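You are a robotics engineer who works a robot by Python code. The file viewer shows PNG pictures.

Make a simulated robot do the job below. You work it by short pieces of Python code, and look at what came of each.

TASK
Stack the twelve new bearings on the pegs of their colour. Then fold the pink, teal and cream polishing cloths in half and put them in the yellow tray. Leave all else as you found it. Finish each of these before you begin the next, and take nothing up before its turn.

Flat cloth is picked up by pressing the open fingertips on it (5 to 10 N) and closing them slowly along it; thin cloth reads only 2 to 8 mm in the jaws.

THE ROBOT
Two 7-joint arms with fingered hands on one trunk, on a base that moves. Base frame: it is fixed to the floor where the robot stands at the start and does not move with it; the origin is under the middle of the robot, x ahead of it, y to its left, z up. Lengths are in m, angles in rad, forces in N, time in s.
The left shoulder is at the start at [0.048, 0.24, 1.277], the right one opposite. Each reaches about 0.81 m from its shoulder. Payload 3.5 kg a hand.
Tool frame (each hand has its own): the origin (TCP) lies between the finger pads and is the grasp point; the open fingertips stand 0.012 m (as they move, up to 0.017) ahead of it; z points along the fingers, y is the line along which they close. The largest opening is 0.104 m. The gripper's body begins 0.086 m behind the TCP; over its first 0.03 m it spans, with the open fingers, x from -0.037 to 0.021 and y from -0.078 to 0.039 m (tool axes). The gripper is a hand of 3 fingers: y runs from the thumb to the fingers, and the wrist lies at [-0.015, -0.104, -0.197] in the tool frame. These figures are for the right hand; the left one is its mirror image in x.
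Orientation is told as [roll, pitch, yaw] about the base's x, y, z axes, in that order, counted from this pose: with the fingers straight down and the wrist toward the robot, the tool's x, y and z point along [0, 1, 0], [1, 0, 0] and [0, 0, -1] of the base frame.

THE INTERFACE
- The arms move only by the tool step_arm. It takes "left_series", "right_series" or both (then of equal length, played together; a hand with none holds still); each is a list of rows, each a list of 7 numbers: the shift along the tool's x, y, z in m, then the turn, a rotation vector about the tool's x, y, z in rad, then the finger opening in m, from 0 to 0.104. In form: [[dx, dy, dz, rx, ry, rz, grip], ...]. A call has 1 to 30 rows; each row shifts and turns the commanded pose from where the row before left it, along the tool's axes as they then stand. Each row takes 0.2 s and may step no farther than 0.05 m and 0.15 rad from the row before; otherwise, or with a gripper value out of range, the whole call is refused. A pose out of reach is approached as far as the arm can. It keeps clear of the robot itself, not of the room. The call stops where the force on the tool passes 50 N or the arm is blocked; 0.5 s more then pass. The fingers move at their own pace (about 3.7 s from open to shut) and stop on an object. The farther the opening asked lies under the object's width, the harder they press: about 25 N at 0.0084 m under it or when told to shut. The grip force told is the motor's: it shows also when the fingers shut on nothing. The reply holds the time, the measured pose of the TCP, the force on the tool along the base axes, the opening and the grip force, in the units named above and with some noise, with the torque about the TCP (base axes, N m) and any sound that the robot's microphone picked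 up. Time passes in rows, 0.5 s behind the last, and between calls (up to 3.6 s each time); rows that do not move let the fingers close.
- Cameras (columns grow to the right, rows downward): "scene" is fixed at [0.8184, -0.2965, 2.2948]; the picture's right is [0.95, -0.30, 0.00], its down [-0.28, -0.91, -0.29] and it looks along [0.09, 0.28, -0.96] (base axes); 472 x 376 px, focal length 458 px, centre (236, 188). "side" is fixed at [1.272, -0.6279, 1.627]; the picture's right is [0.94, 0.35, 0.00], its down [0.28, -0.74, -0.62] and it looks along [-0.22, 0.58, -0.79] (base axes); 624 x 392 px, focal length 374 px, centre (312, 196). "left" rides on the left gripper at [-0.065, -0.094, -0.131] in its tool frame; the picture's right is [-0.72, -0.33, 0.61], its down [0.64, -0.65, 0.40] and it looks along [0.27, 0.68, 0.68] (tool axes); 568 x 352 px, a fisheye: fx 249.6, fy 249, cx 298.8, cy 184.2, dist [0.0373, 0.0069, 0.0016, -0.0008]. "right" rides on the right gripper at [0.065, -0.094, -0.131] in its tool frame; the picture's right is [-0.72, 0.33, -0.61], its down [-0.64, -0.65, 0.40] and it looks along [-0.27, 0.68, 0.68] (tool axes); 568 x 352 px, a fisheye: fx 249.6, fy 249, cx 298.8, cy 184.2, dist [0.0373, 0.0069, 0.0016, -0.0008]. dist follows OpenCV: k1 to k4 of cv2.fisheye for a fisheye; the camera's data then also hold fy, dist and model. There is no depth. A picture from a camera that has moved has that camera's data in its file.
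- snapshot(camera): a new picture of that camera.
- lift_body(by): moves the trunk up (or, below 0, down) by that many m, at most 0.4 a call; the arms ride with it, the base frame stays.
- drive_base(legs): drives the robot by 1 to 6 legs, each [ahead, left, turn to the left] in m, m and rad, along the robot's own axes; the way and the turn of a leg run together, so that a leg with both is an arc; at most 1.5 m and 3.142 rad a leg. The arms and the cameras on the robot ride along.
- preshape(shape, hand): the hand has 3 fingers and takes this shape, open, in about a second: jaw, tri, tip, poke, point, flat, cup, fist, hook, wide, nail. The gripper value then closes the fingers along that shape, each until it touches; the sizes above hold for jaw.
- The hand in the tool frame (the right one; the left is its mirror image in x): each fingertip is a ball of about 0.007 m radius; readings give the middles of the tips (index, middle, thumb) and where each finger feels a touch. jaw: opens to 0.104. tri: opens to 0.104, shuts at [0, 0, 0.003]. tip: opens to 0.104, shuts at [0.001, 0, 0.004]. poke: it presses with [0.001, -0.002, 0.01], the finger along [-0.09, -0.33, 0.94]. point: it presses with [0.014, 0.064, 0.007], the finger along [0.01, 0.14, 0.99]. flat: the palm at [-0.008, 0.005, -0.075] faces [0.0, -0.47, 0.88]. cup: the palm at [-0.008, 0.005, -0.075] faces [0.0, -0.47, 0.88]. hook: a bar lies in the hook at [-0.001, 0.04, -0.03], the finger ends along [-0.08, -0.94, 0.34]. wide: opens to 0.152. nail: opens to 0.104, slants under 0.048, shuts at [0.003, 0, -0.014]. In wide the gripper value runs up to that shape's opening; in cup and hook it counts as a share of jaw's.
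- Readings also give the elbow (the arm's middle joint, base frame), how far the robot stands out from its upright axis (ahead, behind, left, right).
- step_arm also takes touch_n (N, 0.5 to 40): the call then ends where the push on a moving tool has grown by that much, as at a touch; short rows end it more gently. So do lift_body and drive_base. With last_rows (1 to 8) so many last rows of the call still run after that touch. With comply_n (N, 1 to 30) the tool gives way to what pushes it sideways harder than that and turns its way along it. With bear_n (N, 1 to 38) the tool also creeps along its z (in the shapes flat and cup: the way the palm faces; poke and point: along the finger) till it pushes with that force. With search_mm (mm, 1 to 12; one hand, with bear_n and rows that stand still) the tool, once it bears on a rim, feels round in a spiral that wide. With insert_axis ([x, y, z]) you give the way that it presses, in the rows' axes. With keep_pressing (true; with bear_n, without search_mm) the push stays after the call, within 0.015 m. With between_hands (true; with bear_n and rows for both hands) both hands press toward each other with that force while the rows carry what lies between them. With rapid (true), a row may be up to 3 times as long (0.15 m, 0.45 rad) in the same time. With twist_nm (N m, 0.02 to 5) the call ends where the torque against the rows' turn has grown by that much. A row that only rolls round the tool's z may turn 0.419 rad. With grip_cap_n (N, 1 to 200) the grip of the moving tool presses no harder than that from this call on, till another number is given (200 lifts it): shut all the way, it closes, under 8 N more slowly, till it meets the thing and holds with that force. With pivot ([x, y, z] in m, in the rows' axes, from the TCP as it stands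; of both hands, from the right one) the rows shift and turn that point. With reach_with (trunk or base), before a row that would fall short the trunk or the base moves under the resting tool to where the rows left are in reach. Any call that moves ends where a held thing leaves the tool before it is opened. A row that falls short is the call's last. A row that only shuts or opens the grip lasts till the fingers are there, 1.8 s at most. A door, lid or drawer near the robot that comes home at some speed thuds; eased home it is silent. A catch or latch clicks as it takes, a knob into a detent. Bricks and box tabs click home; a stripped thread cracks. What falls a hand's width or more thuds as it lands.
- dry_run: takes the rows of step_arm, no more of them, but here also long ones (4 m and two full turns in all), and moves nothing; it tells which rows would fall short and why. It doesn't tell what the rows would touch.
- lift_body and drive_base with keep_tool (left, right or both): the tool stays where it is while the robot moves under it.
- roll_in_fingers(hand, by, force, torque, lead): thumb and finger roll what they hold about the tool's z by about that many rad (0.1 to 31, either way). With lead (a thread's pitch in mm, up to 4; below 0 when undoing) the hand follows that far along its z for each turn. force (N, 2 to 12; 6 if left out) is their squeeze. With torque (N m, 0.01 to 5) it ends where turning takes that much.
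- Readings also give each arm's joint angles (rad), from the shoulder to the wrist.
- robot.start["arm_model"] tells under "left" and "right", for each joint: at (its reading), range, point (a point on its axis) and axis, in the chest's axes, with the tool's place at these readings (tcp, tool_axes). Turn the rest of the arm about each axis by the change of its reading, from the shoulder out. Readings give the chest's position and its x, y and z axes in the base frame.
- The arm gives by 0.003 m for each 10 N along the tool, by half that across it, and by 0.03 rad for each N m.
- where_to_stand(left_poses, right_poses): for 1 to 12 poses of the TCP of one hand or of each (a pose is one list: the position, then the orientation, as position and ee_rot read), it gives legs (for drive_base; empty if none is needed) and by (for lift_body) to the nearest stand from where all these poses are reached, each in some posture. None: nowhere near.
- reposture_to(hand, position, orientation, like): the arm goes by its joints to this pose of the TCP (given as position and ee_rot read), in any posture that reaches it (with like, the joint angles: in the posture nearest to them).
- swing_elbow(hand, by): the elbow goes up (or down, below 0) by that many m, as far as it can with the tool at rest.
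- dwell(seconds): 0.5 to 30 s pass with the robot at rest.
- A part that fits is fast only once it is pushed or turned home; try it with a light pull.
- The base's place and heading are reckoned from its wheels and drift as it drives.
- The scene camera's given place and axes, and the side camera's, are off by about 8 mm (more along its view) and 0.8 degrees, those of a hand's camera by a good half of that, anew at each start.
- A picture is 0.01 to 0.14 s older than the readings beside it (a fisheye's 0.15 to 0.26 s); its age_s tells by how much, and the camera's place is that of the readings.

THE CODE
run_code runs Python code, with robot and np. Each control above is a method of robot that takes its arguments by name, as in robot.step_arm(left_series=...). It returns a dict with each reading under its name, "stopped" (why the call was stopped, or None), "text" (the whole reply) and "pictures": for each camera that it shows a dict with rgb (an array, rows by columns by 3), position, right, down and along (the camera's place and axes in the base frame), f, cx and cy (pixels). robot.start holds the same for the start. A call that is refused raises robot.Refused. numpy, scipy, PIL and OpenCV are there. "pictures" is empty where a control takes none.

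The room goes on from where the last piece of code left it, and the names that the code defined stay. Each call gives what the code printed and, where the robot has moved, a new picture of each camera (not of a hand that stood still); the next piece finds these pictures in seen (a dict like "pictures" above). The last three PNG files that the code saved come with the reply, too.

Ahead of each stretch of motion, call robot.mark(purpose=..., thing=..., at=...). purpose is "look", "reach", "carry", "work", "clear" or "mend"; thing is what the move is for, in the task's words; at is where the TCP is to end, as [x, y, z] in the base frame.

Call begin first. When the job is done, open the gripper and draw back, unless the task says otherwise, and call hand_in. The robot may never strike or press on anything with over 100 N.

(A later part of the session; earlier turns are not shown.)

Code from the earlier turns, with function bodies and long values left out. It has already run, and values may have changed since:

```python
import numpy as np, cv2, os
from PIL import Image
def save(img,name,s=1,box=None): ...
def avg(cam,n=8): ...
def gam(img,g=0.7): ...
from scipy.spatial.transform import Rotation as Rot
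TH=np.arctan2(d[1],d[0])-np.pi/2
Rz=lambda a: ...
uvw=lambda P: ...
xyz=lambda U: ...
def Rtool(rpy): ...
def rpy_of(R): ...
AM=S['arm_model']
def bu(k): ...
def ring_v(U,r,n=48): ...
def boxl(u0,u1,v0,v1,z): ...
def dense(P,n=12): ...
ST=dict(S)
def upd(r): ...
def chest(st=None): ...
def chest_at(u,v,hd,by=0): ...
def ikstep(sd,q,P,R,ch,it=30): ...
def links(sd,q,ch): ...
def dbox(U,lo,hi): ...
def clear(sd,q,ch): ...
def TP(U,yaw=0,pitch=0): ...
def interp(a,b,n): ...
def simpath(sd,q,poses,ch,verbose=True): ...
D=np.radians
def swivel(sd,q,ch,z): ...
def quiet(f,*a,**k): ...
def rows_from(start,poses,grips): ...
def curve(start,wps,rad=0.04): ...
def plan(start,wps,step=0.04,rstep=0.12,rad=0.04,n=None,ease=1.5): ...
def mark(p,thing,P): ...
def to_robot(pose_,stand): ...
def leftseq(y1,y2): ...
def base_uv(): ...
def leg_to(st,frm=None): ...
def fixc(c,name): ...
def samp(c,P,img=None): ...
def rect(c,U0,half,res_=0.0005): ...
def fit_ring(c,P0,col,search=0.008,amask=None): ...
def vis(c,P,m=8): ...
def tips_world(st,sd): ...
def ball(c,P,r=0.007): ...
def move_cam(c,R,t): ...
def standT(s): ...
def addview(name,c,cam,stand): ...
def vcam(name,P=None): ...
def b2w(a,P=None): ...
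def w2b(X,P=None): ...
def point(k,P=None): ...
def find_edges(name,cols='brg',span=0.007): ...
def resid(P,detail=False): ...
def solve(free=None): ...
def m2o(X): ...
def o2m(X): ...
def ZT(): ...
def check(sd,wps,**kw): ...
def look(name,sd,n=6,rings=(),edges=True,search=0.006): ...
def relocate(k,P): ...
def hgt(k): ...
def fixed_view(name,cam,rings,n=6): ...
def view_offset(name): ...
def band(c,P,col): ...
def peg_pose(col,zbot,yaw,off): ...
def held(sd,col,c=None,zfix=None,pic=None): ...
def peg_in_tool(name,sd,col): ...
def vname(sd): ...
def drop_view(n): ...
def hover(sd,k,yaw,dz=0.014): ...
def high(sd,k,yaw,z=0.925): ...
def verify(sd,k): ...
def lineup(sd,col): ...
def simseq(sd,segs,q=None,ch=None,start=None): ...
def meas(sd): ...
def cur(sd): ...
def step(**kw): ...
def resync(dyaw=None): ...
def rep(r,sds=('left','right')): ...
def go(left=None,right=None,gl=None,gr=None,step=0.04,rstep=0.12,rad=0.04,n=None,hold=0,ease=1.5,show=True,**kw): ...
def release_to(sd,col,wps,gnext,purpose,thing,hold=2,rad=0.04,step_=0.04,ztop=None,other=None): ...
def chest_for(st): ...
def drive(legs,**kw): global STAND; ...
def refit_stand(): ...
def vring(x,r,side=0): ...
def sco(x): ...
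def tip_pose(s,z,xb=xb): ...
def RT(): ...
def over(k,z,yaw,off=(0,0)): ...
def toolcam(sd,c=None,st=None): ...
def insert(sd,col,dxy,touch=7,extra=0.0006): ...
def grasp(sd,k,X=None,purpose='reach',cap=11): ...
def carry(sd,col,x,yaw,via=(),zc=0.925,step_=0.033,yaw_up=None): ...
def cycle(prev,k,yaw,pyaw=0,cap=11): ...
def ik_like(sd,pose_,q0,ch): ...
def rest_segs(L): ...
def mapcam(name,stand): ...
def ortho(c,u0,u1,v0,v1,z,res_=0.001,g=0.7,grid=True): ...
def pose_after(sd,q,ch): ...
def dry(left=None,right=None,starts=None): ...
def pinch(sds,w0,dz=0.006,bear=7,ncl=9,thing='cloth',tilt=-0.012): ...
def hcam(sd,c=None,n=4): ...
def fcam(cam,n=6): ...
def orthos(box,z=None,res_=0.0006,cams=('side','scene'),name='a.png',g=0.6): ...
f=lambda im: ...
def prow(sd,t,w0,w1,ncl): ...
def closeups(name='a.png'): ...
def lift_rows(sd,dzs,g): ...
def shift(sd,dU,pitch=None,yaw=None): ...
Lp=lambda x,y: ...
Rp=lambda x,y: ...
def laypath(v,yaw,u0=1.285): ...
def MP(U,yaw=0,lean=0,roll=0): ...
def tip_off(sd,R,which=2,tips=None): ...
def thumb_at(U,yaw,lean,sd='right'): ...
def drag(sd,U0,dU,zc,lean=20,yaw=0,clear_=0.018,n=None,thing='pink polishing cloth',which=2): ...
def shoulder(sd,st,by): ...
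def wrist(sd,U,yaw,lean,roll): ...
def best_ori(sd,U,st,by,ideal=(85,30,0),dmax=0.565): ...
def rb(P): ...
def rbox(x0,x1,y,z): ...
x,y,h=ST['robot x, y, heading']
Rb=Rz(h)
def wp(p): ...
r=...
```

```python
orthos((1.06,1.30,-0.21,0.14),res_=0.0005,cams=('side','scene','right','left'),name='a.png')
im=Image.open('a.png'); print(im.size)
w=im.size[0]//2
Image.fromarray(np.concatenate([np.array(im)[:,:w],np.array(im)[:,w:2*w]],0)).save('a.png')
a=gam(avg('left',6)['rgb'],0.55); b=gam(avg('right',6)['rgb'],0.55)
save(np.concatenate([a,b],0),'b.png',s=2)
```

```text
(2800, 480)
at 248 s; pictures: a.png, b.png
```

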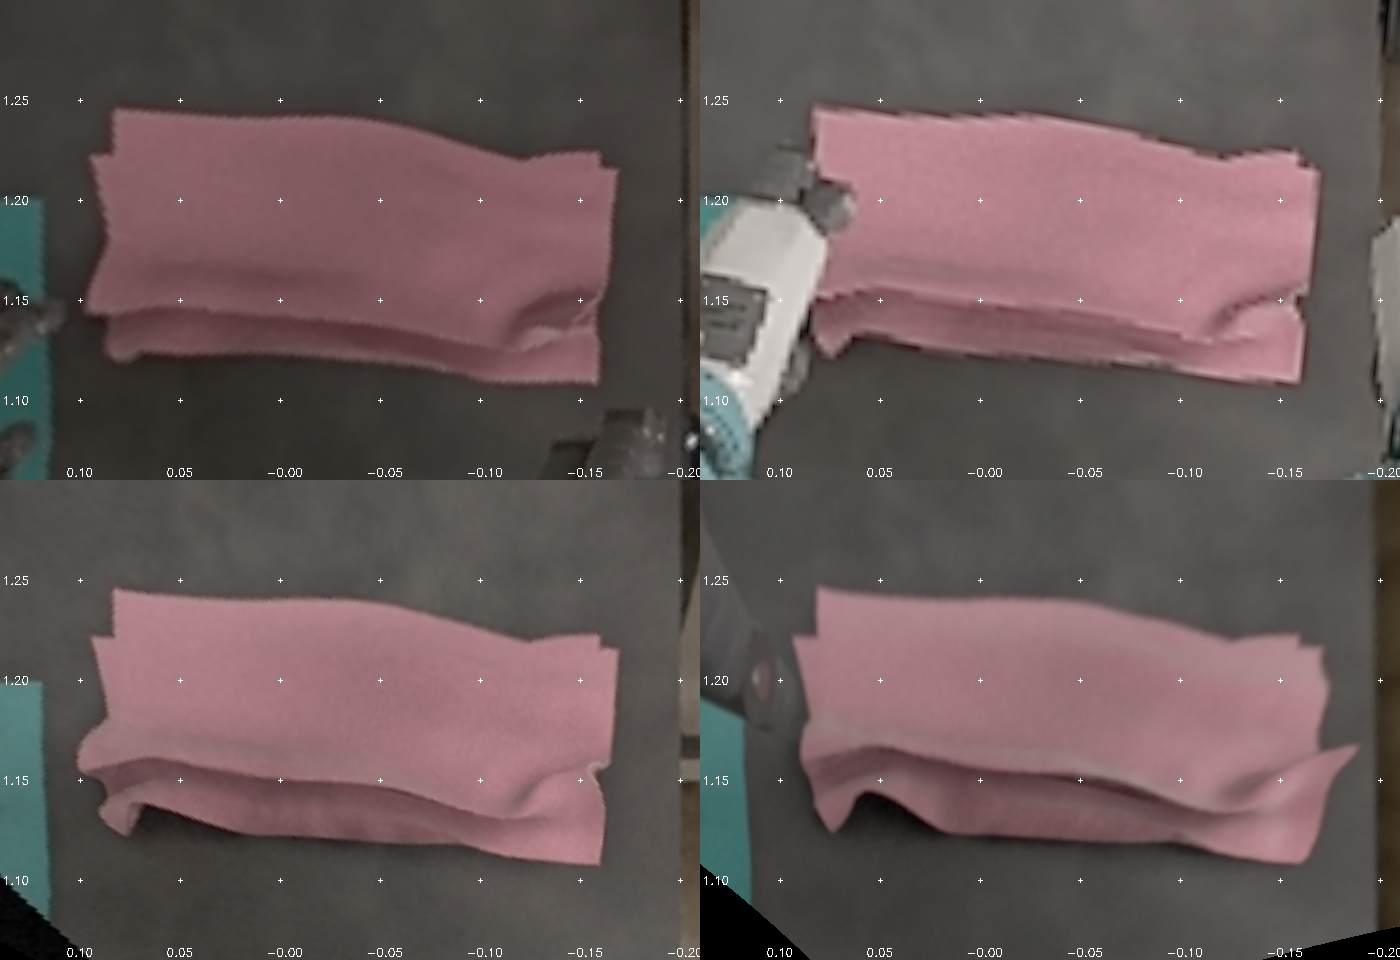

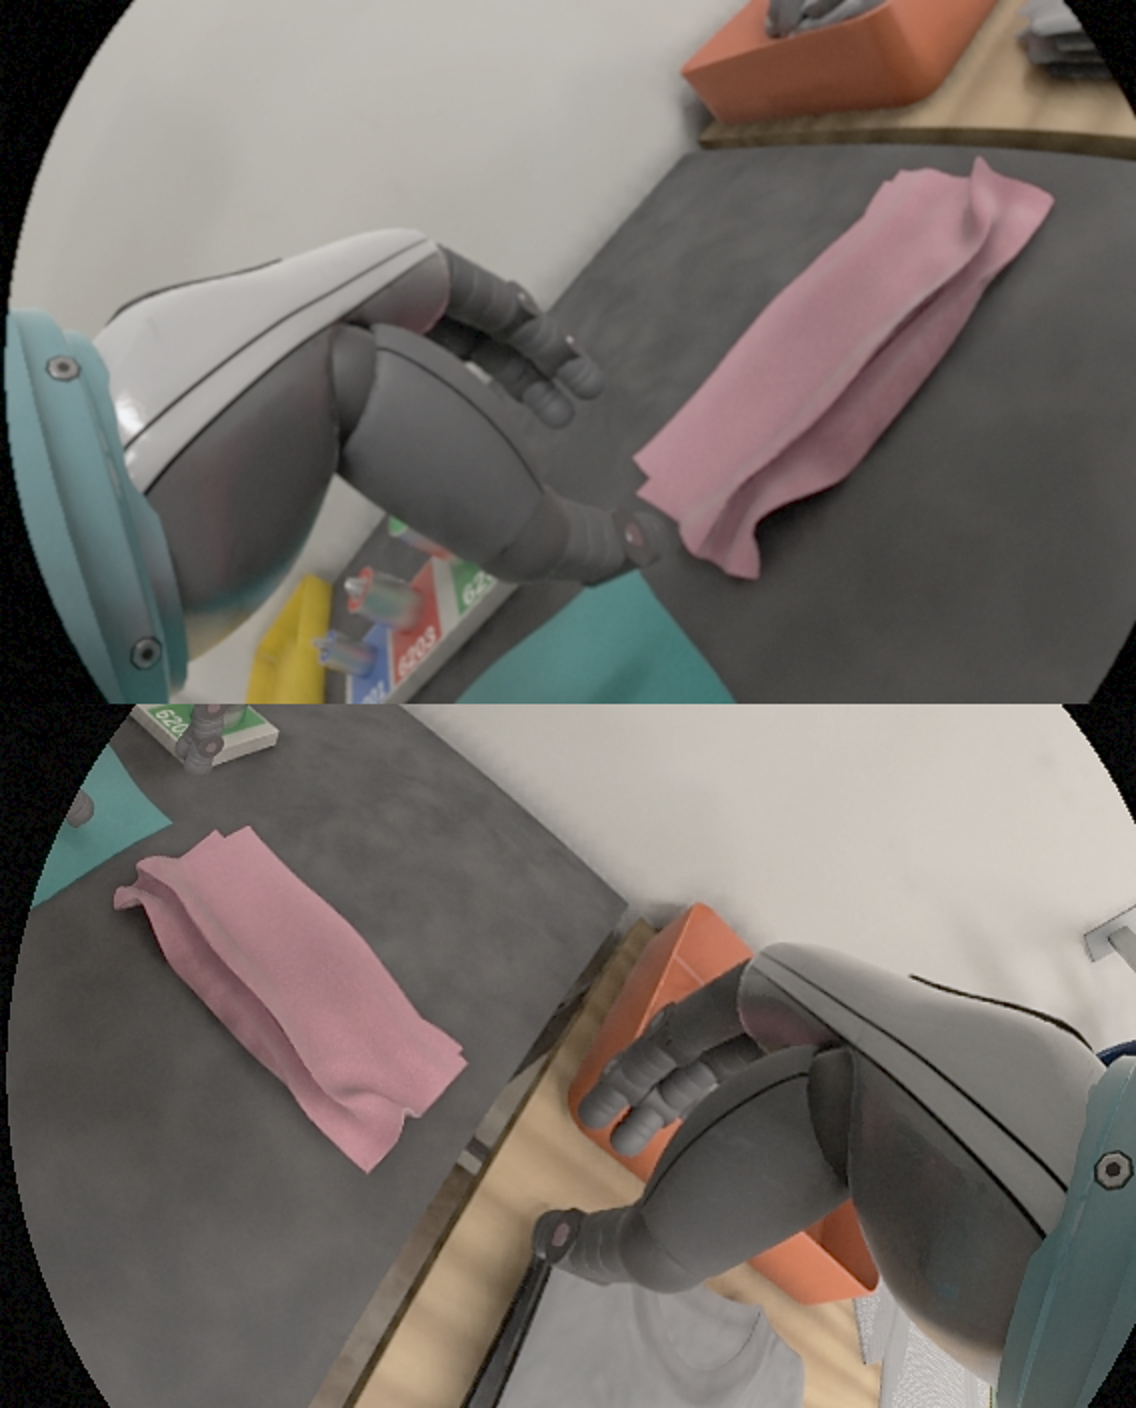

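```python
def hand_pts(sd,P,R):
    m=1 if sd=='right' else -1
    L=[([m*0.065,-0.094,-0.131],0.022),([m*0.04,-0.094,-0.16],0.012),([-m*0.015,-0.104,-0.197],0.055),([-m*0.01,-0.06,-0.14],0.045),([-m*0.005,-0.01,-0.09],0.035),([0,0.01,-0.03],0.02)]
    return np.array([P+R@np.array(a) for a,_ in L]),np.array([r for _,r in L])
def arm_pts(sd,q,ch):
    s,e,w,p,Rt=links(sd,q,ch); H,r=hand_pts(sd,p,Rt)
    return np.r_[np.linspace(e,w,7),H],np.r_[np.linspace(0.06,0.05,7),r]
def mutual(ql,qr,ch):
    A,ra=arm_pts('left',ql,ch); B,rb=arm_pts('right',qr,ch)
    return (np.linalg.norm(A[:,None]-B[None],axis=2)-ra[:,None]-rb[None]).min()
for by in(-0.07,):
  for hd in (40,45,50,55):
    st=(0.765,0.19,D(hd))
    print('hd',hd,'L',best_ori('left',[1.275,0.655,0.905],st,by,ideal=(85,20,0),dmax=0.57),best_ori('left',[1.275,0.56,0.84],st,by,ideal=(85,28,0),dmax=0.57),
      'R',best_ori('right',[1.445,0.655,0.905],st,by,ideal=(92,20,0),dmax=0.57),best_ori('right',[1.445,0.56,0.84],st,by,ideal=(92,28,0),dmax=0.57))
```

```text
hd 40 L (array([ 77.,  20., -12.]), 17, 0.57) (array([ 73.,  22., -14.]), 23, 0.57) R (array([ 73.,  38., -27.]), 43, 0.622) (array([ 70.,  31., -27.]), 43, 0.583)
hd 45 L (array([ 73.,  21., -17.]), 24, 0.57) (array([ 69.,  22., -18.]), 30, 0.57) R (array([ 73.,  37., -27.]), 43, 0.602) (array([ 76.,  29., -20.]), 31, 0.57)
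hd 50 L (array([ 68.,  23., -24.]), 34, 0.57) (array([ 64.,  22., -24.]), 38, 0.57) R (array([ 74.,  36., -28.]), 43, 0.583) (array([ 82.,  28., -13.]), 20, 0.57)
hd 55 L (array([ 62.,  28., -35.]), 50, 0.575) (array([ 55.,  22., -33.]), 53, 0.574) R (array([ 78.,  31., -20.]), 31, 0.57) (array([85., 27., -8.]), 13, 0.57)
at 248 s; pictures: none, as the robot has not moved
```

```python
def arc_states(b0,b1,n=8):
    leg=leg_to(b1,b0); out=[]
    for t in np.linspace(0,1,n+1)[1:]:
        th=leg[2]*t; k=1 if abs(th)<1e-6 else np.sin(th/2)/(th/2)
        d=Rz(b0[2]+th/2)[:2,:2]@(np.array(leg[:2])*t*k); out.append((b0[0]+d[0],b0[1]+d[1],b0[2]+th))
    return out
def sim2(q,ch,start,segs,verbose=True):
    q={k:np.array(v) for k,v in q.items()}; a=dict(start)
    for seg in segs:
        n=max(len(plan(a[sd],seg[sd])) for sd in seg); ps={sd:plan(a[sd],seg[sd],n=n) for sd in seg}
        worst={sd:{} for sd in seg}; me={sd:0 for sd in seg}; dq=dict(me); mu=9
        for i in range(n):
            for sd in seg:
                q0=q[sd]; q[sd],e=ikstep(sd,q0,*ps[sd][i],ch); me[sd]=max(me[sd],e); dq[sd]=max(dq[sd],np.abs(q[sd]-q0).max())
                for k,v in clear(sd,q[sd],ch).items():
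                    if k!='tab': worst[sd][k]=min(worst[sd].get(k,9),v)
            mu=min(mu,mutual(q['left'],q['right'],ch))
        for sd in seg:
            a[sd]=seg[sd][-1]
            if verbose: print(' ',sd[0],np.round(uvw(a[sd][0]),3),'err %.4f dq %.2f'%(me[sd],dq[sd]),worst[sd] if sd=='left' else '','elb',np.round(uvw(links(sd,q[sd],ch)[1]),2),np.round(q[sd],2))
        if verbose: print('   n',n,'mutual %.3f'%mu)
    return q,a
q0={sd:np.array(ST[sd+'_joint angles']) for sd in('left','right')}
pre={'left':[MP([1.1185,0.06,0.92],-15,7)],'right':[MP([1.119,-0.11,0.92],-2,7)]}
q1,a1=sim2(q0,chest(),{sd:cur(sd) for sd in q0},[pre])
for ez in (1.15,1.2):
    print('== elbow',ez)
    q2=dict(q1); q2['left']=swivel('left',q1['left'],chest(),ez)
    b0=base_uv(); ch=chest_at(*b0,-0.07); a={sd:pose_after(sd,q2[sd],ch) for sd in q2}
    q3,a3=sim2(q2,ch,a,[{'left':[MP([1.13,0.06,0.814],-15,7)],'right':[MP([1.132,-0.11,0.814],-2,7)]},{'left':[MP([1.13,0.06,0.96],-18,15,-5)],'right':[MP([1.132,-0.11,0.96],-8,15,-5)]}])
    b1=(0.765,0.19,D(52))
    print('drive',[ (clear('left',q3['left'],chest_at(*b,-0.07))['cab'],clear('left',q3['left'],chest_at(*b,-0.07))['fan']) for b in arc_states(b0,b1)])
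    print([np.round(b[:2],3).tolist() for b in arc_states(b0,b1)])
    ch=chest_at(*b1,-0.07); a={sd:pose_after(sd,q3[sd],ch) for sd in q3}; print({sd:np.round(uvw(a[sd][0]),3) for sd in a})
    sim2(q3,ch,a,[{'left':[MP([1.275,0.65,0.96],66,24,-26)],'right':[MP([1.445,0.645,0.96],75,34,-25)]},
      {'left':[MP([1.275,0.65,0.905],66,24,-28)],'right':[MP([1.445,0.645,0.905],75,34,-25)]},
      {'left':[MP([1.275,0.56,0.84],62,22,-28)],'right':[MP([1.445,0.555,0.84],80,30,-14)]}])
```

```text
l [1.112 0.063 0.92 ] err 0.0001 dq 0.06 {'cab': 0.053, 'fan': 0.242, 'wall': 0.357} elb [0.9  0.36 1.02] [ 0.42  0.45 -0.87  2.15 -0.04 -1.52  0.91]
  r [ 1.114 -0.107  0.92 ] err 0.0000 dq 0.11  elb [ 0.85 -0.36  1.1 ] [ 0.91  0.53 -1.35  1.98  0.21 -1.37  1.23]
   n 5 mutual 0.025
== elbow 1.15
  l [1.124 0.063 0.814] err 0.0001 dq 0.08 {'cab': 0.151, 'fan': 0.307, 'wall': 0.362} elb [1.02 0.38 1.07] [ 1.1   0.62 -1.71  2.02  0.17 -1.34  1.61]
  r [ 1.127 -0.107  0.814] err 0.0001 dq 0.08  elb [ 0.85 -0.35  1.02] [ 0.88  0.5  -1.37  1.85  0.17 -1.25  1.24]
   n 3 mutual 0.025
  l [1.124 0.063 0.96 ] err 0.0002 dq 0.09 {'cab': 0.152, 'fan': 0.299, 'wall': 0.363} elb [1.03 0.42 1.13] [ 1.3   0.77 -1.56  2.37  0.33 -1.44  1.56]
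  r [ 1.127 -0.107  0.96 ] err 0.0002 dq 0.11  elb [ 0.89 -0.34  1.06] [ 1.07  0.43 -1.28  2.12  0.2  -1.74  1.24]
   n 6 mutual 0.025
drive [(0.14, 0.238), (0.117, 0.174), (0.095, 0.11), (0.082, 0.052), (0.082, 0.005), (0.082, -0.018), (0.082, -0.029), (0.06, -0.031)]
[[0.694, 0.062], [0.712, 0.075], [0.727, 0.091], [0.74, 0.108], [0.75, 0.127], [0.758, 0.147], [0.763, 0.168], [0.765, 0.19]]
{'left': array([0.953, 0.597, 0.96 ]), 'right': array([1.107, 0.524, 0.96 ])}
  l [1.267 0.654 0.96 ] err 0.0001 dq 0.24 {'cab': 0.055, 'fan': -0.031, 'wall': 0.209} elb [0.83 0.55 1.11] [ 1.29 -0.14 -1.44  0.89  0.09 -0.9   1.79]
  r [1.437 0.649 0.96 ] err 0.0001 dq 0.23  elb [1.23 0.22 1.1 ] [ 1.25  0.44 -1.28  0.88  0.02 -0.39  0.91]
   n 11 mutual 0.028
  l [1.267 0.654 0.905] err 0.0001 dq 0.09 {'cab': 0.039, 'fan': 0.086, 'wall': 0.239} elb [0.83 0.53 1.08] [ 1.2  -0.19 -1.48  0.73 -0.04 -0.75  1.92]
  r [1.437 0.649 0.905] err 0.0000 dq 0.17  elb [1.2  0.24 1.07] [ 1.14  0.32 -1.13  0.67 -0.28 -0.25  1.04]
   n 3 mutual 0.042
  l [1.267 0.564 0.84 ] err 0.0001 dq 0.04 {'cab': 0.006, 'fan': 0.093, 'wall': 0.247} elb [0.84 0.49 1.05] [ 1.06 -0.28 -1.55  0.72 -0.19 -0.77  2.05]
  r [1.437 0.559 0.84 ] err 0.0002 dq 0.10  elb [1.24 0.16 1.07] [ 1.07  0.62 -1.35  0.85 -0.01  0.05  1.06]
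   n 5 mutual 0.051
== elbow 1.2
  l [1.124 0.063 0.814] err 0.0001 dq 0.08 {'cab': 0.189, 'fan': 0.333, 'wall': 0.362} elb [1.04 0.36 1.11] [ 1.33  0.56 -1.99  2.03  0.24 -1.3   1.83]
  r [ 1.127 -0.107  0.814] err 0.0001 dq 0.08  elb [ 0.85 -0.35  1.02] [ 0.88  0.5  -1.37  1.85  0.17 -1.25  1.24]
   n 3 mutual 0.025
  l [1.124 0.063 0.96 ] err 0.0002 dq 0.09 {'cab': 0.19, 'fan': 0.308, 'wall': 0.363} elb [1.04 0.41 1.18] [ 1.59  0.74 -1.86  2.37  0.36 -1.37  1.77]
  r [ 1.127 -0.107  0.96 ] err 0.0002 dq 0.11  elb [ 0.89 -0.34  1.06] [ 1.07  0.43 -1.28  2.12  0.2  -1.74  1.24]
   n 6 mutual 0.025
drive [(0.179, 0.247), (0.161, 0.18), (0.153, 0.113), (0.14, 0.05), (0.128, -0.0), (0.112, -0.023), (0.087, -0.037), (0.06, -0.041)]
[[0.694, 0.062], [0.712, 0.075], [0.727, 0.091], [0.74, 0.108], [0.75, 0.127], [0.758, 0.147], [0.763, 0.168], [0.765, 0.19]]
{'left': array([0.953, 0.597, 0.96 ]), 'right': array([1.107, 0.524, 0.96 ])}
  l [1.267 0.654 0.96 ] err 0.0002 dq 0.24 {'cab': 0.064, 'fan': -0.041, 'wall': 0.199} elb [0.84 0.56 1.13] [ 1.41 -0.14 -1.68  0.89  0.24 -0.88  1.94]
  r [1.437 0.649 0.96 ] err 0.0001 dq 0.23  elb [1.23 0.22 1.1 ] [ 1.25  0.44 -1.28  0.88  0.02 -0.39  0.91]
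   n 11 mutual 0.028
  l [1.267 0.654 0.905] err 0.0001 dq 0.09 {'cab': 0.058, 'fan': 0.093, 'wall': 0.239} elb [0.84 0.54 1.1 ] [ 1.3  -0.19 -1.72  0.73  0.1  -0.75  2.07]
  r [1.437 0.649 0.905] err 0.0000 dq 0.17  elb [1.2  0.24 1.07] [ 1.14  0.32 -1.13  0.67 -0.28 -0.25  1.04]
   n 3 mutual 0.042
  l [1.267 0.564 0.84 ] err 0.0001 dq 0.04 {'cab': 0.024, 'fan': 0.097, 'wall': 0.247} elb [0.84 0.5  1.07] [ 1.15 -0.29 -1.78  0.72 -0.03 -0.78  2.19]
  r [1.437 0.559 0.84 ] err 0.0002 dq 0.10  elb [1.24 0.16 1.07] [ 1.07  0.62 -1.35  0.85 -0.01  0.05  1.06]
   n 5 mutual 0.051
at 248 s; pictures: none, as the robot has not moved
```

```python
def emu(p,chT):
    pc,Rc=chest(); return pc+Rc@(chT[1].T@(p[0]-chT[0])),Rc@chT[1].T@p[1]
def dry2(L,Rr):
    a={'left_series':rows_from(cur('left'),L,[0.004]*len(L)),'right_series':rows_from(cur('right'),Rr,[0.004]*len(Rr))}
    t=robot.dry_run(**a)['text']; return [l for l in t.split('\n') if 'fingertips' not in l]
for hd in (45,48,52,55):
    st=(0.765,0.19,D(hd)); chT=chest_at(*st,-0.07)
    Ls=[[1.275,0.65,0.96],[1.275,0.65,0.905],[1.275,0.56,0.84]]; Rs=[[1.445,0.645,0.96],[1.445,0.645,0.905],[1.445,0.555,0.84]]
    L=[MP([1.18,0.48,1.02],35,25,-10)]+[MP(U,*best_ori('left',np.array(U)+[-0.007,0.004,0],st,-0.07,ideal=(85,24,0),dmax=0.57)[0]) for U in Ls]
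    Rr=[MP([1.31,0.37,1.02],45,25,-10)]+[MP(U,*best_ori('right',np.array(U)+[-0.007,0.004,0],st,-0.07,ideal=(92,24,0),dmax=0.57)[0]) for U in Rs]
    print(hd,dry2([emu(p,chT) for p in L],[emu(p,chT) for p in Rr]))
```

```text
45 ['left hand would fall short: row 2, 3 (row 2: the arm would meet the other arm; short by 0.015 m and 0.052 rad; another posture of the arm reaches the last pose; with reach_with the robot looks for a place from which the rows are in reach)', 'right hand would fall short: row 2, 3 (row 2: the arm would meet the other arm; short by 0.024 m and 0.035 rad; another posture of the arm reaches the last pose; with reach_with the robot looks for a place from which the rows are in reach)']
48 ['every row is in reach']
52 ['every row is in reach']
55 ['every row is in reach']
at 248 s; pictures: scene, side
```

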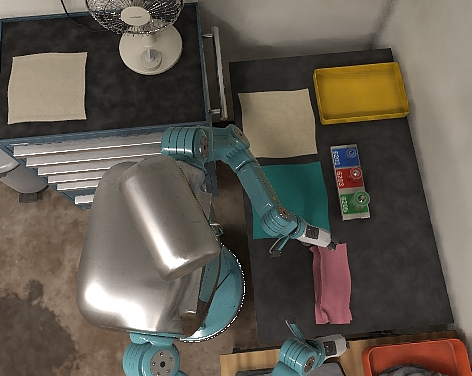

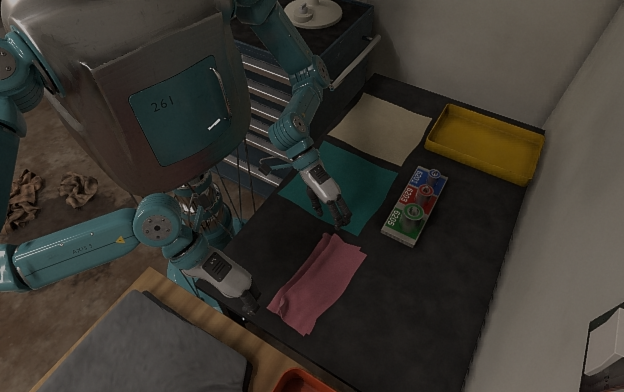

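```python
mark('reach','pink polishing cloth',MP([1.119,-0.025,0.85])[0])
go(left=pre['left'],right=pre['right'],gl=0.030,gr=0.033)
r=upd(robot.swing_elbow(hand='left',by=0.16)); rep(r,['left'])
r=upd(robot.lift_body(by=-0.07)); rep(r); resync()
print(ST['chest position'],ST['chest axes'],ST['stands out'],base_uv())
p,R=chest(); b=base_uv(); print(Rz(-b[2])@(uvw(p)-[b[0],b[1],0]), np.degrees(rpy_of(Rz(-TH-b[2])@R@Rtool([0,0,0]))))
```

```text
t 249.1 stopped: None {}
  left uvz [1.1125 0.0635 0.9195] rpy [ -0.   -6.9 -15. ] F [0.2, 0.2, 0.2] w 0.0296 gf 0.1 elb [0.91 0.36 1.02] q [ 0.43  0.45 -0.88  2.15 -0.04 -1.52  0.92]
  right uvz [ 1.1137 -0.107   0.9202] rpy [ 0.2 -6.9 -2.1] F [-0.1, -0.7, 0.4] w 0.0312 gf 0.0 elb [ 0.85 -0.36  1.1 ] q [ 0.92  0.53 -1.35  1.98  0.22 -1.36  1.23]
t 250.8 stopped: None {}
  left uvz [1.1122 0.0634 0.92  ] rpy [  0.   -7.  -14.8] F [0.2, -0.1, 0.1] w 0.0296 gf 0.0 elb [1.04 0.38 1.18] q [ 1.3   0.62 -1.85  2.15  0.27 -1.42  1.74]
t 252.2 stopped: None {}
  left uvz [1.1125 0.0636 0.8513] rpy [  0.  -7. -15.] F [0.3, 0.1, 0.3] w 0.0296 gf 0.1 elb [0.95 0.38 0.97] q [ 0.6   0.56 -1.07  2.21  0.01 -1.56  1.12]
  right uvz [ 1.1139 -0.1067  0.851 ] rpy [ 0.3 -6.9 -2. ] F [0.0, -0.4, 0.6] w 0.0312 gf 0.1 elb [ 0.8  -0.3   0.94] q [ 0.5   0.34 -0.84  2.04  0.   -1.45  0.76]
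[0.7145, -0.0916, 1.2081] [[0.9159, -0.3813, -0.1253], [0.3843, 0.9232, 0.0], [0.1157, -0.0482, 0.9921]] [0.52, 0.24, 0.45, 0.39] [ 0.6755  0.0519 -0.2041]
[ 0.0447 -0.0007  1.2081] [ 0.0009  7.1993 -0.2562]
at 252 s; pictures: scene, right, left, side
```

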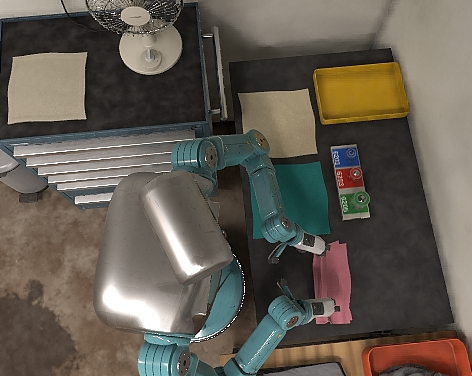

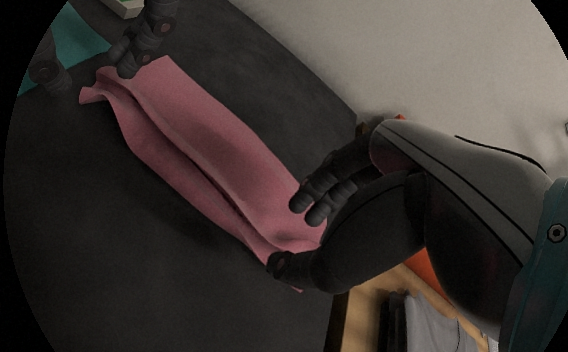

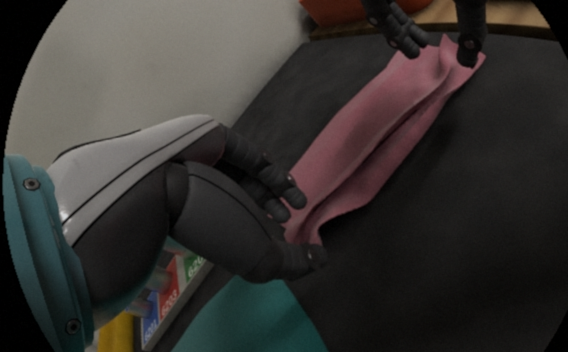

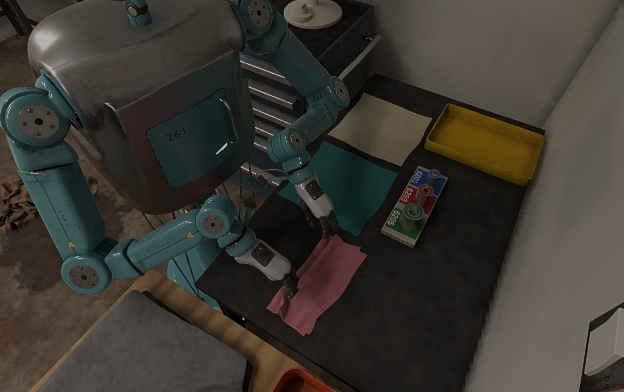

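```python
def chest_at(u,v,hd,by=-0.07):
    R=Rz(TH+hd); k=-by/0.07; return xyz([u,v,0])+R@np.array([0.0262+0.0185*k,0,1.2784+by]),R@Rot.from_euler('y',0.0768+0.0488*k).as_matrix()
def shoulder(sd,st,by):
    m=1 if sd=='left' else -1; return np.array([st[0],st[1],0])+Rz(st[2])@np.array([0.046-by/0.07*0.0185,m*0.2405,1.277+by])
print({k:ST[k] for k in ST if 'tip' in k})
cl,cr=hcam('left'),hcam('right')
ims=[]
for z in(0.805,0.815,0.823):
    ims.append(np.concatenate([ortho(c,1.085,1.185,-0.18,0.11,z,0.0004,0.5) for c in(cl,cr)],1))
Image.fromarray(np.concatenate(ims,0)).save('a.png')
```

```text
{'left_fingertips': [[-0.006, 0.0223, 0.005], [0.0111, 0.0218, 0.004], [0.0004, -0.0229, 0.0028]], 'right_fingertips': [[0.0062, 0.0233, 0.0041], [-0.0107, 0.0231, 0.0042], [-0.0002, -0.0246, 0.0027]]}
at 252 s; pictures: a.png
```

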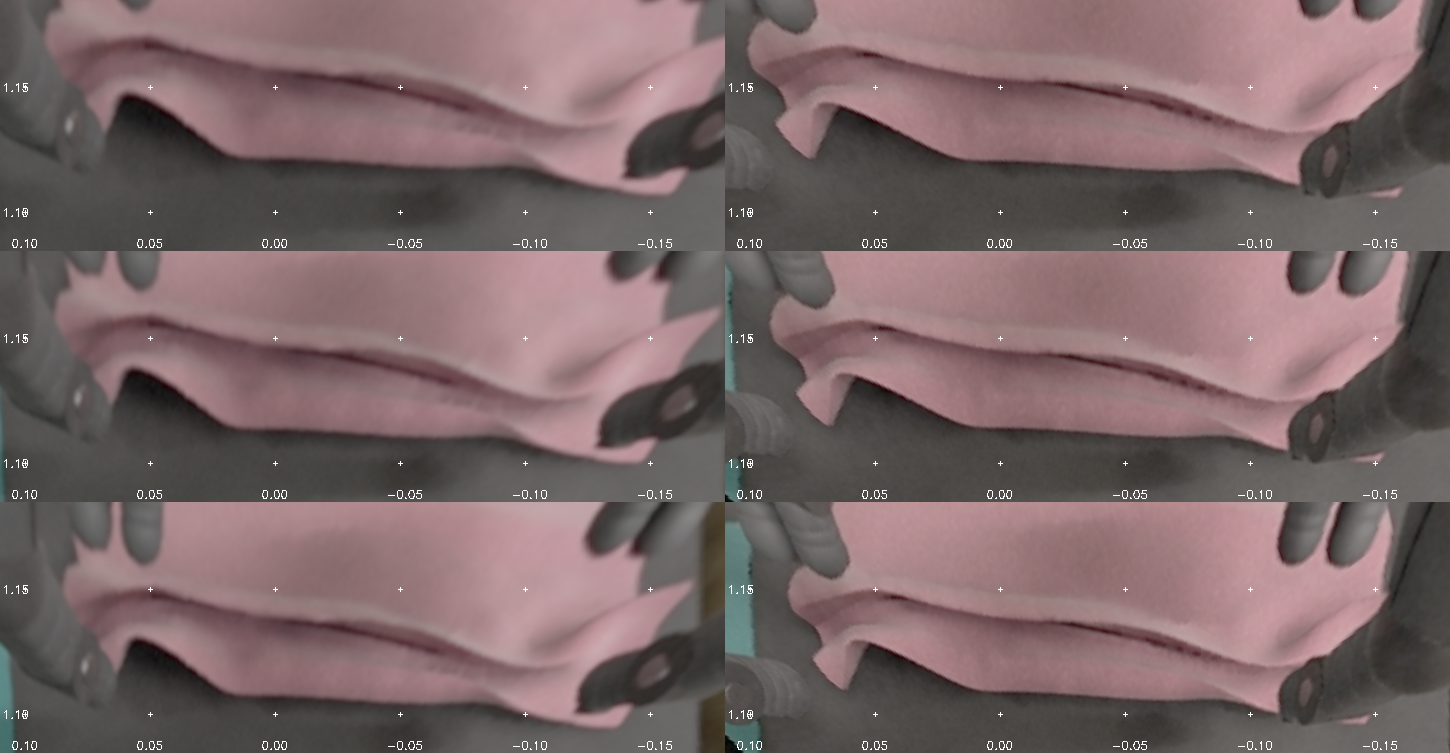

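```python
tl=MP([1.1315,0.050,0.819],-11,7); tr=MP([1.120,-0.1225,0.818],-1,9)
mark('reach','pink polishing cloth',(tl[0]+tr[0])/2)
def desc(sd,t,w):
    P,R=cur(sd); ps=[(np.r_[(P[:2]+2*t[0][:2])/3,P[2]-0.004],t[1]),(np.r_[t[0][:2],t[0][2]+0.019],t[1]),(np.r_[t[0][:2],t[0][2]+0.008],t[1]),t,t]
    return rows_from((P,R),ps,[w]*len(ps))
r=step(left_series=desc('left',tl,0.030),right_series=desc('right',tr,0.033)); rep(r)
r=step(left_series=[[0,0,0,0,0,0,0.030]]*5,right_series=[[0,0,0,0,0,0,0.033]]*5,bear_n=4,grip_cap_n=8); rep(r)
print([l for l in r['text'].split('\n') if 'touch' in l])
closeups()
```

```text
t 253.4 stopped: None {'right_touch': [None, None, [0.0037, -0.0275, 0.0119]]}
  left uvz [1.1255 0.053  0.8176] rpy [  0.   -6.9 -11.2] F [-0.3, -0.3, 0.5] w 0.0296 gf 0.1 elb [0.94 0.36 0.96] q [ 0.58  0.49 -1.09  2.06 -0.07 -1.5   1.17]
  right uvz [ 1.1151 -0.1193  0.8168] rpy [-0.2 -9.  -1.2] F [-0.4, -0.2, 1.3] w 0.0312 gf 0.1 elb [ 0.77 -0.31  0.94] q [ 0.44  0.39 -0.86  1.98 -0.05 -1.29  0.78]
t 254.9 stopped: None {'left_mean force': [-0.2, 0.26, 3.23], 'left_touch': [None, None, [-0.0035, -0.0262, 0.0118]], 'right_mean force': [-0.28, -0.34, 3.08], 'right_touch': [None, None, [0.0043, -0.0268, 0.0118]]}
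  left uvz [1.1252 0.0528 0.8154] rpy [ -0.1  -6.8 -11.2] F [-0.4, 0.5, 4.8] w 0.0296 gf 0.1 elb [0.94 0.36 0.96] q [ 0.58  0.49 -1.09  2.06 -0.07 -1.49  1.17]
  right uvz [ 1.1146 -0.1192  0.8158] rpy [-0.2 -9.  -1.2] F [0.4, -0.4, 2.3] w 0.0338 gf 0.0 elb [ 0.77 -0.31  0.94] q [ 0.44  0.39 -0.86  1.98 -0.05 -1.28  0.78]
['left_touch: [-, -, [-0.0035, -0.0262, 0.0118]]', 'right_touch: [-, -, [0.0043, -0.0268, 0.0118]]']
at 255 s; pictures: scene, right, left, side, a.png
```

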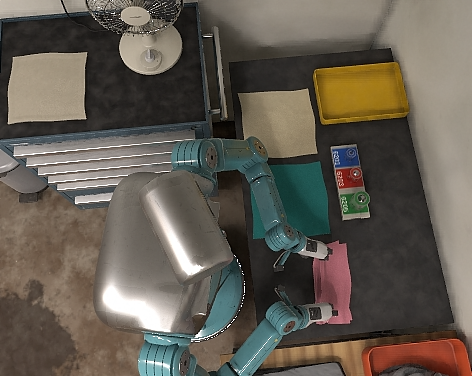

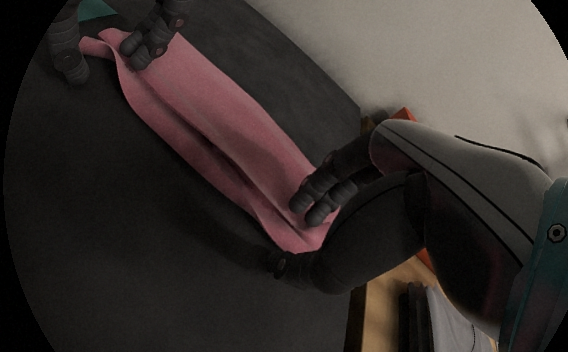

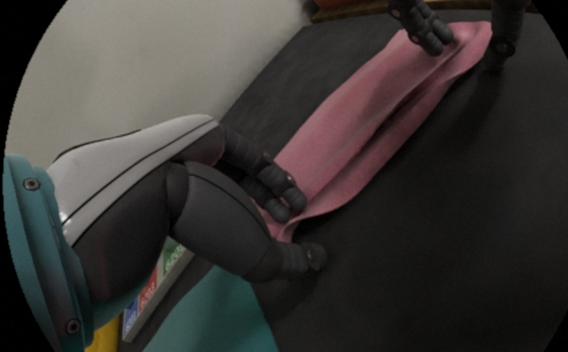

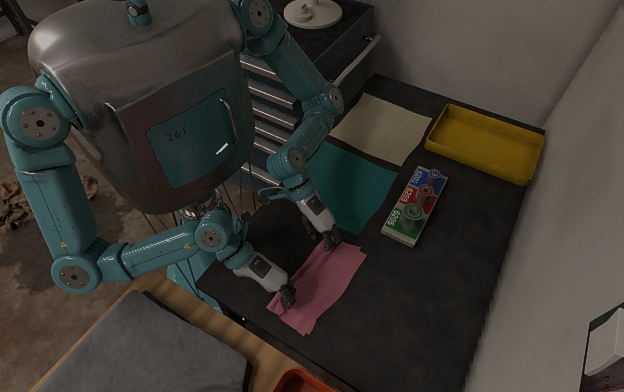

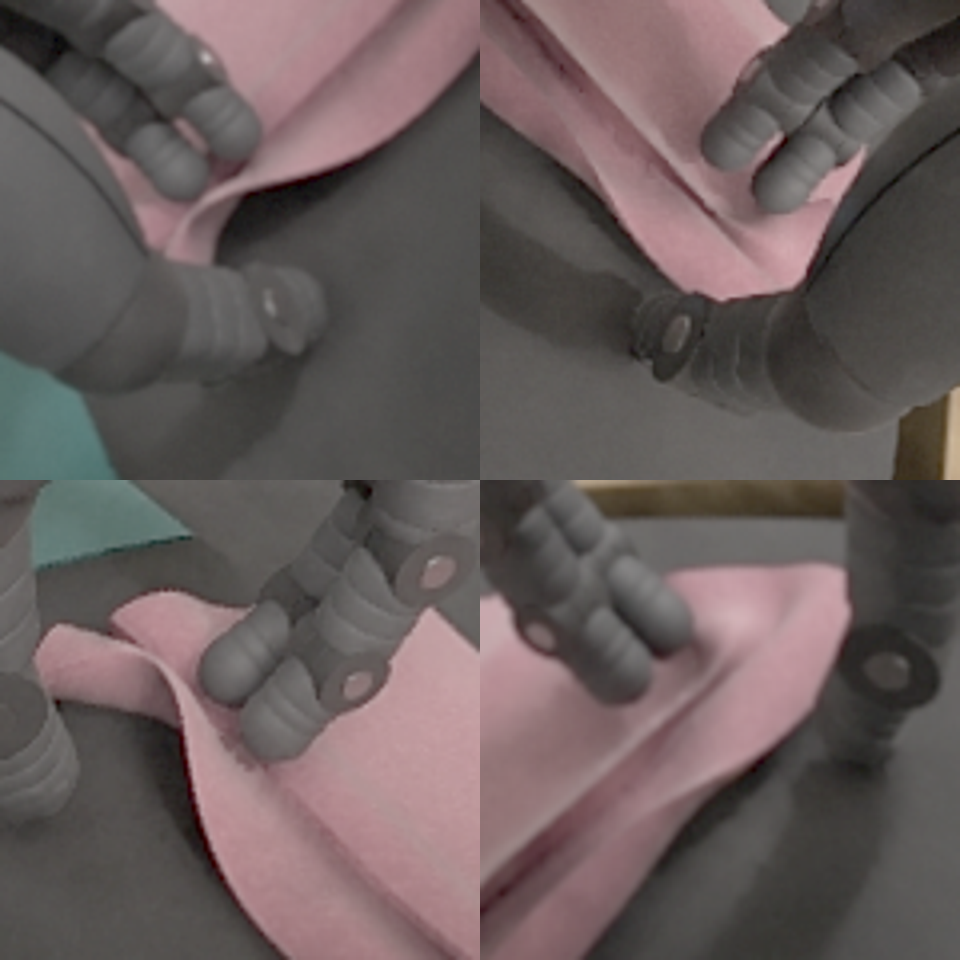

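```python
def sweep_rows(sd,w0,dy,dz,n=6,w1=0.004,tail=2):
    P,R=cur(sd); hy=R[:,1]*[1,1,0]; hy/=np.linalg.norm(hy)
    f=np.minimum(1,np.arange(1,n+1)/(n-1))
    ps=[(P+hy*dy*a+[0,0,-dz*a],R) for a in f]; gs=list(np.linspace(w0,w1,n+1)[1:])
    return rows_from((P,R),ps+[ps[-1]]*tail,gs+[w1]*tail)
mark('work','pink polishing cloth',(cur('left')[0]+cur('right')[0])/2+xyz([0.011,0,0]))
r=step(left_series=sweep_rows('left',0.030,0.011,0.0015),right_series=sweep_rows('right',0.033,0.012,0.0025),bear_n=3,grip_cap_n=8); rep(r)
closeups()
```

```text
t 258.0 stopped: None {'left_mean force': [0.33, 0.01, 3.64], 'right_mean force': [-0.58, -0.53, 2.79], 'right_touch': [None, None, [0.0047, -0.01, 0.0118]]}
  left uvz [1.1367 0.0509 0.8124] rpy [ -0.1  -7.1 -11.2] F [0.1, 0.2, 3.9] w 0.0065 gf 7.4 elb [0.95 0.36 0.96] q [ 0.59  0.48 -1.08  2.02 -0.06 -1.46  1.16]
  right uvz [ 1.1269 -0.1192  0.8123] rpy [-0.2 -9.1 -1.2] F [-0.3, -0.5, 3.2] w 0.0087 gf 8.3 elb [ 0.78 -0.31  0.94] q [ 0.46  0.37 -0.85  1.93 -0.04 -1.26  0.77]
at 258 s; pictures: scene, right, left, side, a.png
```

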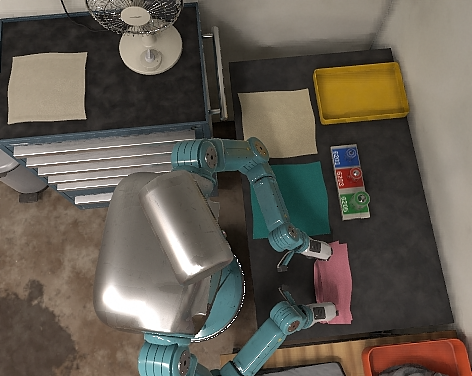

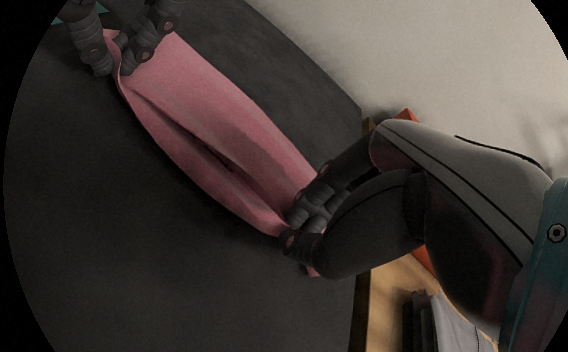

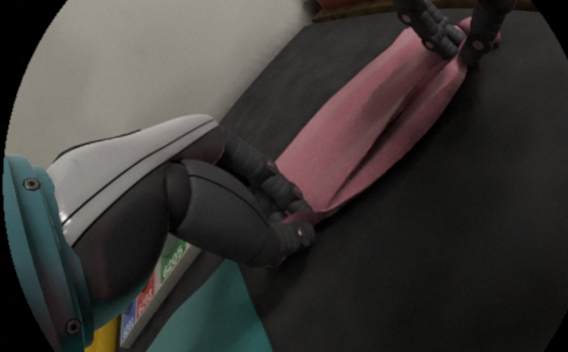

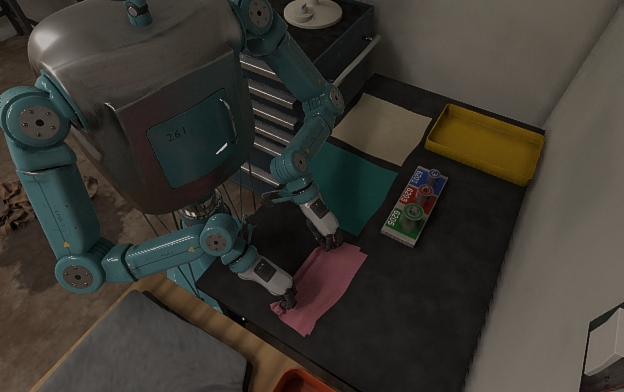

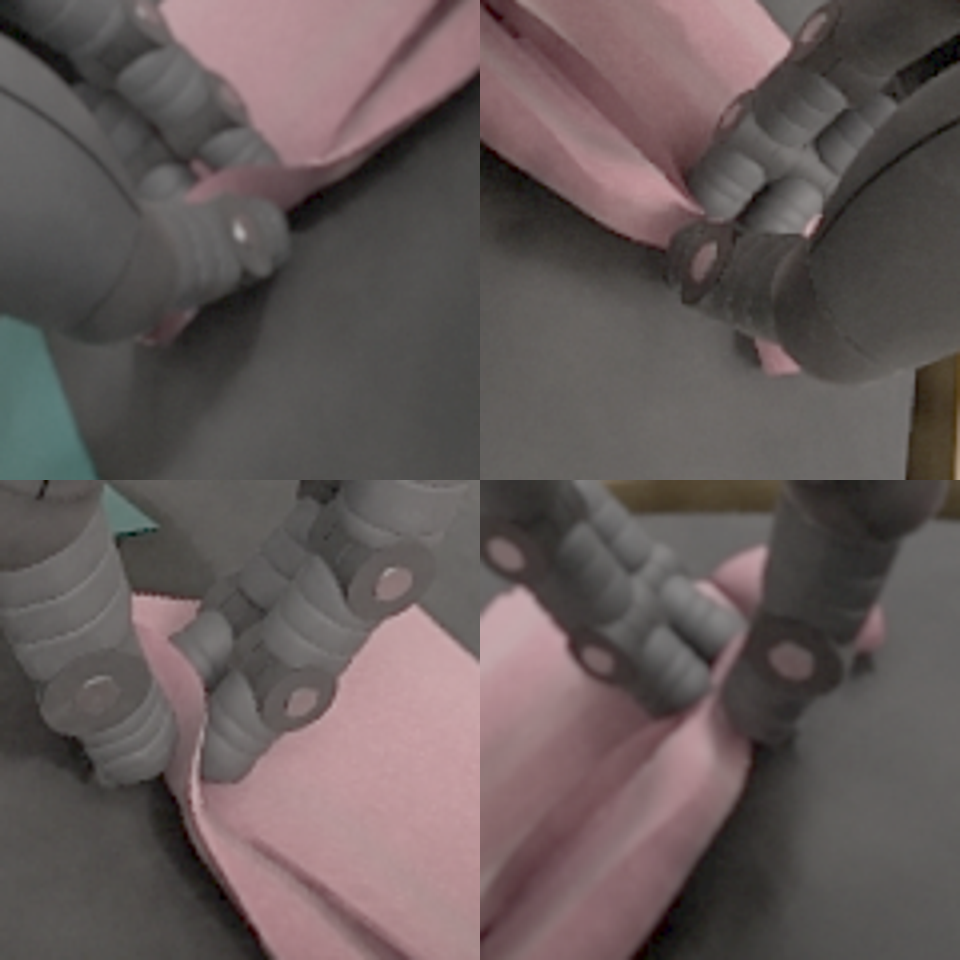

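```python
def path_rows(sd,wps,g,pre=(),**kw):
    a=cur(sd); ps=[(a[0]+np.array(d),a[1]) for d in pre]
    ps+=plan(ps[-1] if ps else a,wps,**kw)
    return ps
Lw=[MP([1.165,0.048,0.90],-9,15),MP([1.185,0.05,1.025],-5,28)]; Rw=[MP([1.162,-0.123,0.90],1,16),MP([1.19,-0.121,1.025],5,28)]
q0={sd:np.array(ST[sd+'_joint angles']) for sd in('left','right')}
sim2(q0,chest(),{sd:cur(sd) for sd in q0},[{'left':Lw,'right':Rw}])
if dry(Lw,Rw):
    pre_=[(0,0,0.004),(0,0,0.010),(0,0,0.018)]
    pl=path_rows('left',Lw,0.003,pre_,n=11,rad=0.05); pr=path_rows('right',Rw,0.003,pre_,n=11,rad=0.05)
    pl+=[pl[-1]]; pr+=[pr[-1]]
    mark('carry','pink polishing cloth',(Lw[-1][0]+Rw[-1][0])/2)
    r=step(left_series=rows_from(cur('left'),pl,[0.003]*len(pl)),right_series=rows_from(cur('right'),pr,[0.003]*len(pr))); rep(r)
    a=gam(avg('left',6)['rgb'],0.55); b=gam(avg('right',6)['rgb'],0.55)
    save(np.concatenate([a,b],0),'b.png',s=2)
    save(gam(avg('side')['rgb'],0.6),'s2.png',s=4,box=(220,170,440,360))
```

```text
l [1.179 0.053 1.025] err 0.0002 dq 0.06 {'cab': 0.098, 'fan': 0.288, 'wall': 0.315} elb [1.01 0.32 1.01] [ 0.88  0.4  -0.99  2.32 -0.17 -1.87  1.05]
  r [ 1.185 -0.118  1.025] err 0.0002 dq 0.05  elb [ 0.86 -0.32  0.98] [ 0.76  0.35 -0.72  2.17  0.11 -1.4   0.64]
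   n 8 mutual 0.017
dry: ['every row is in reach']
t 261.4 stopped: None {}
  left uvz [1.1785 0.0539 1.0241] rpy [  0.1 -28.   -5.2] F [-0.7, 0.0, -0.5] w 0.0057 gf 8.3 elb [1.01 0.32 1.  ] q [ 0.87  0.4  -0.98  2.32 -0.18 -1.87  1.04]
  right uvz [ 1.1852 -0.1177  1.0234] rpy [ -0.4 -28.2   5. ] F [-1.1, -1.5, 0.8] w 0.0057 gf 7.3 elb [ 0.85 -0.32  0.98] q [ 0.75  0.35 -0.72  2.17  0.1  -1.4   0.64]
at 262 s; pictures: scene, right, left, side, b.png, s2.png
```

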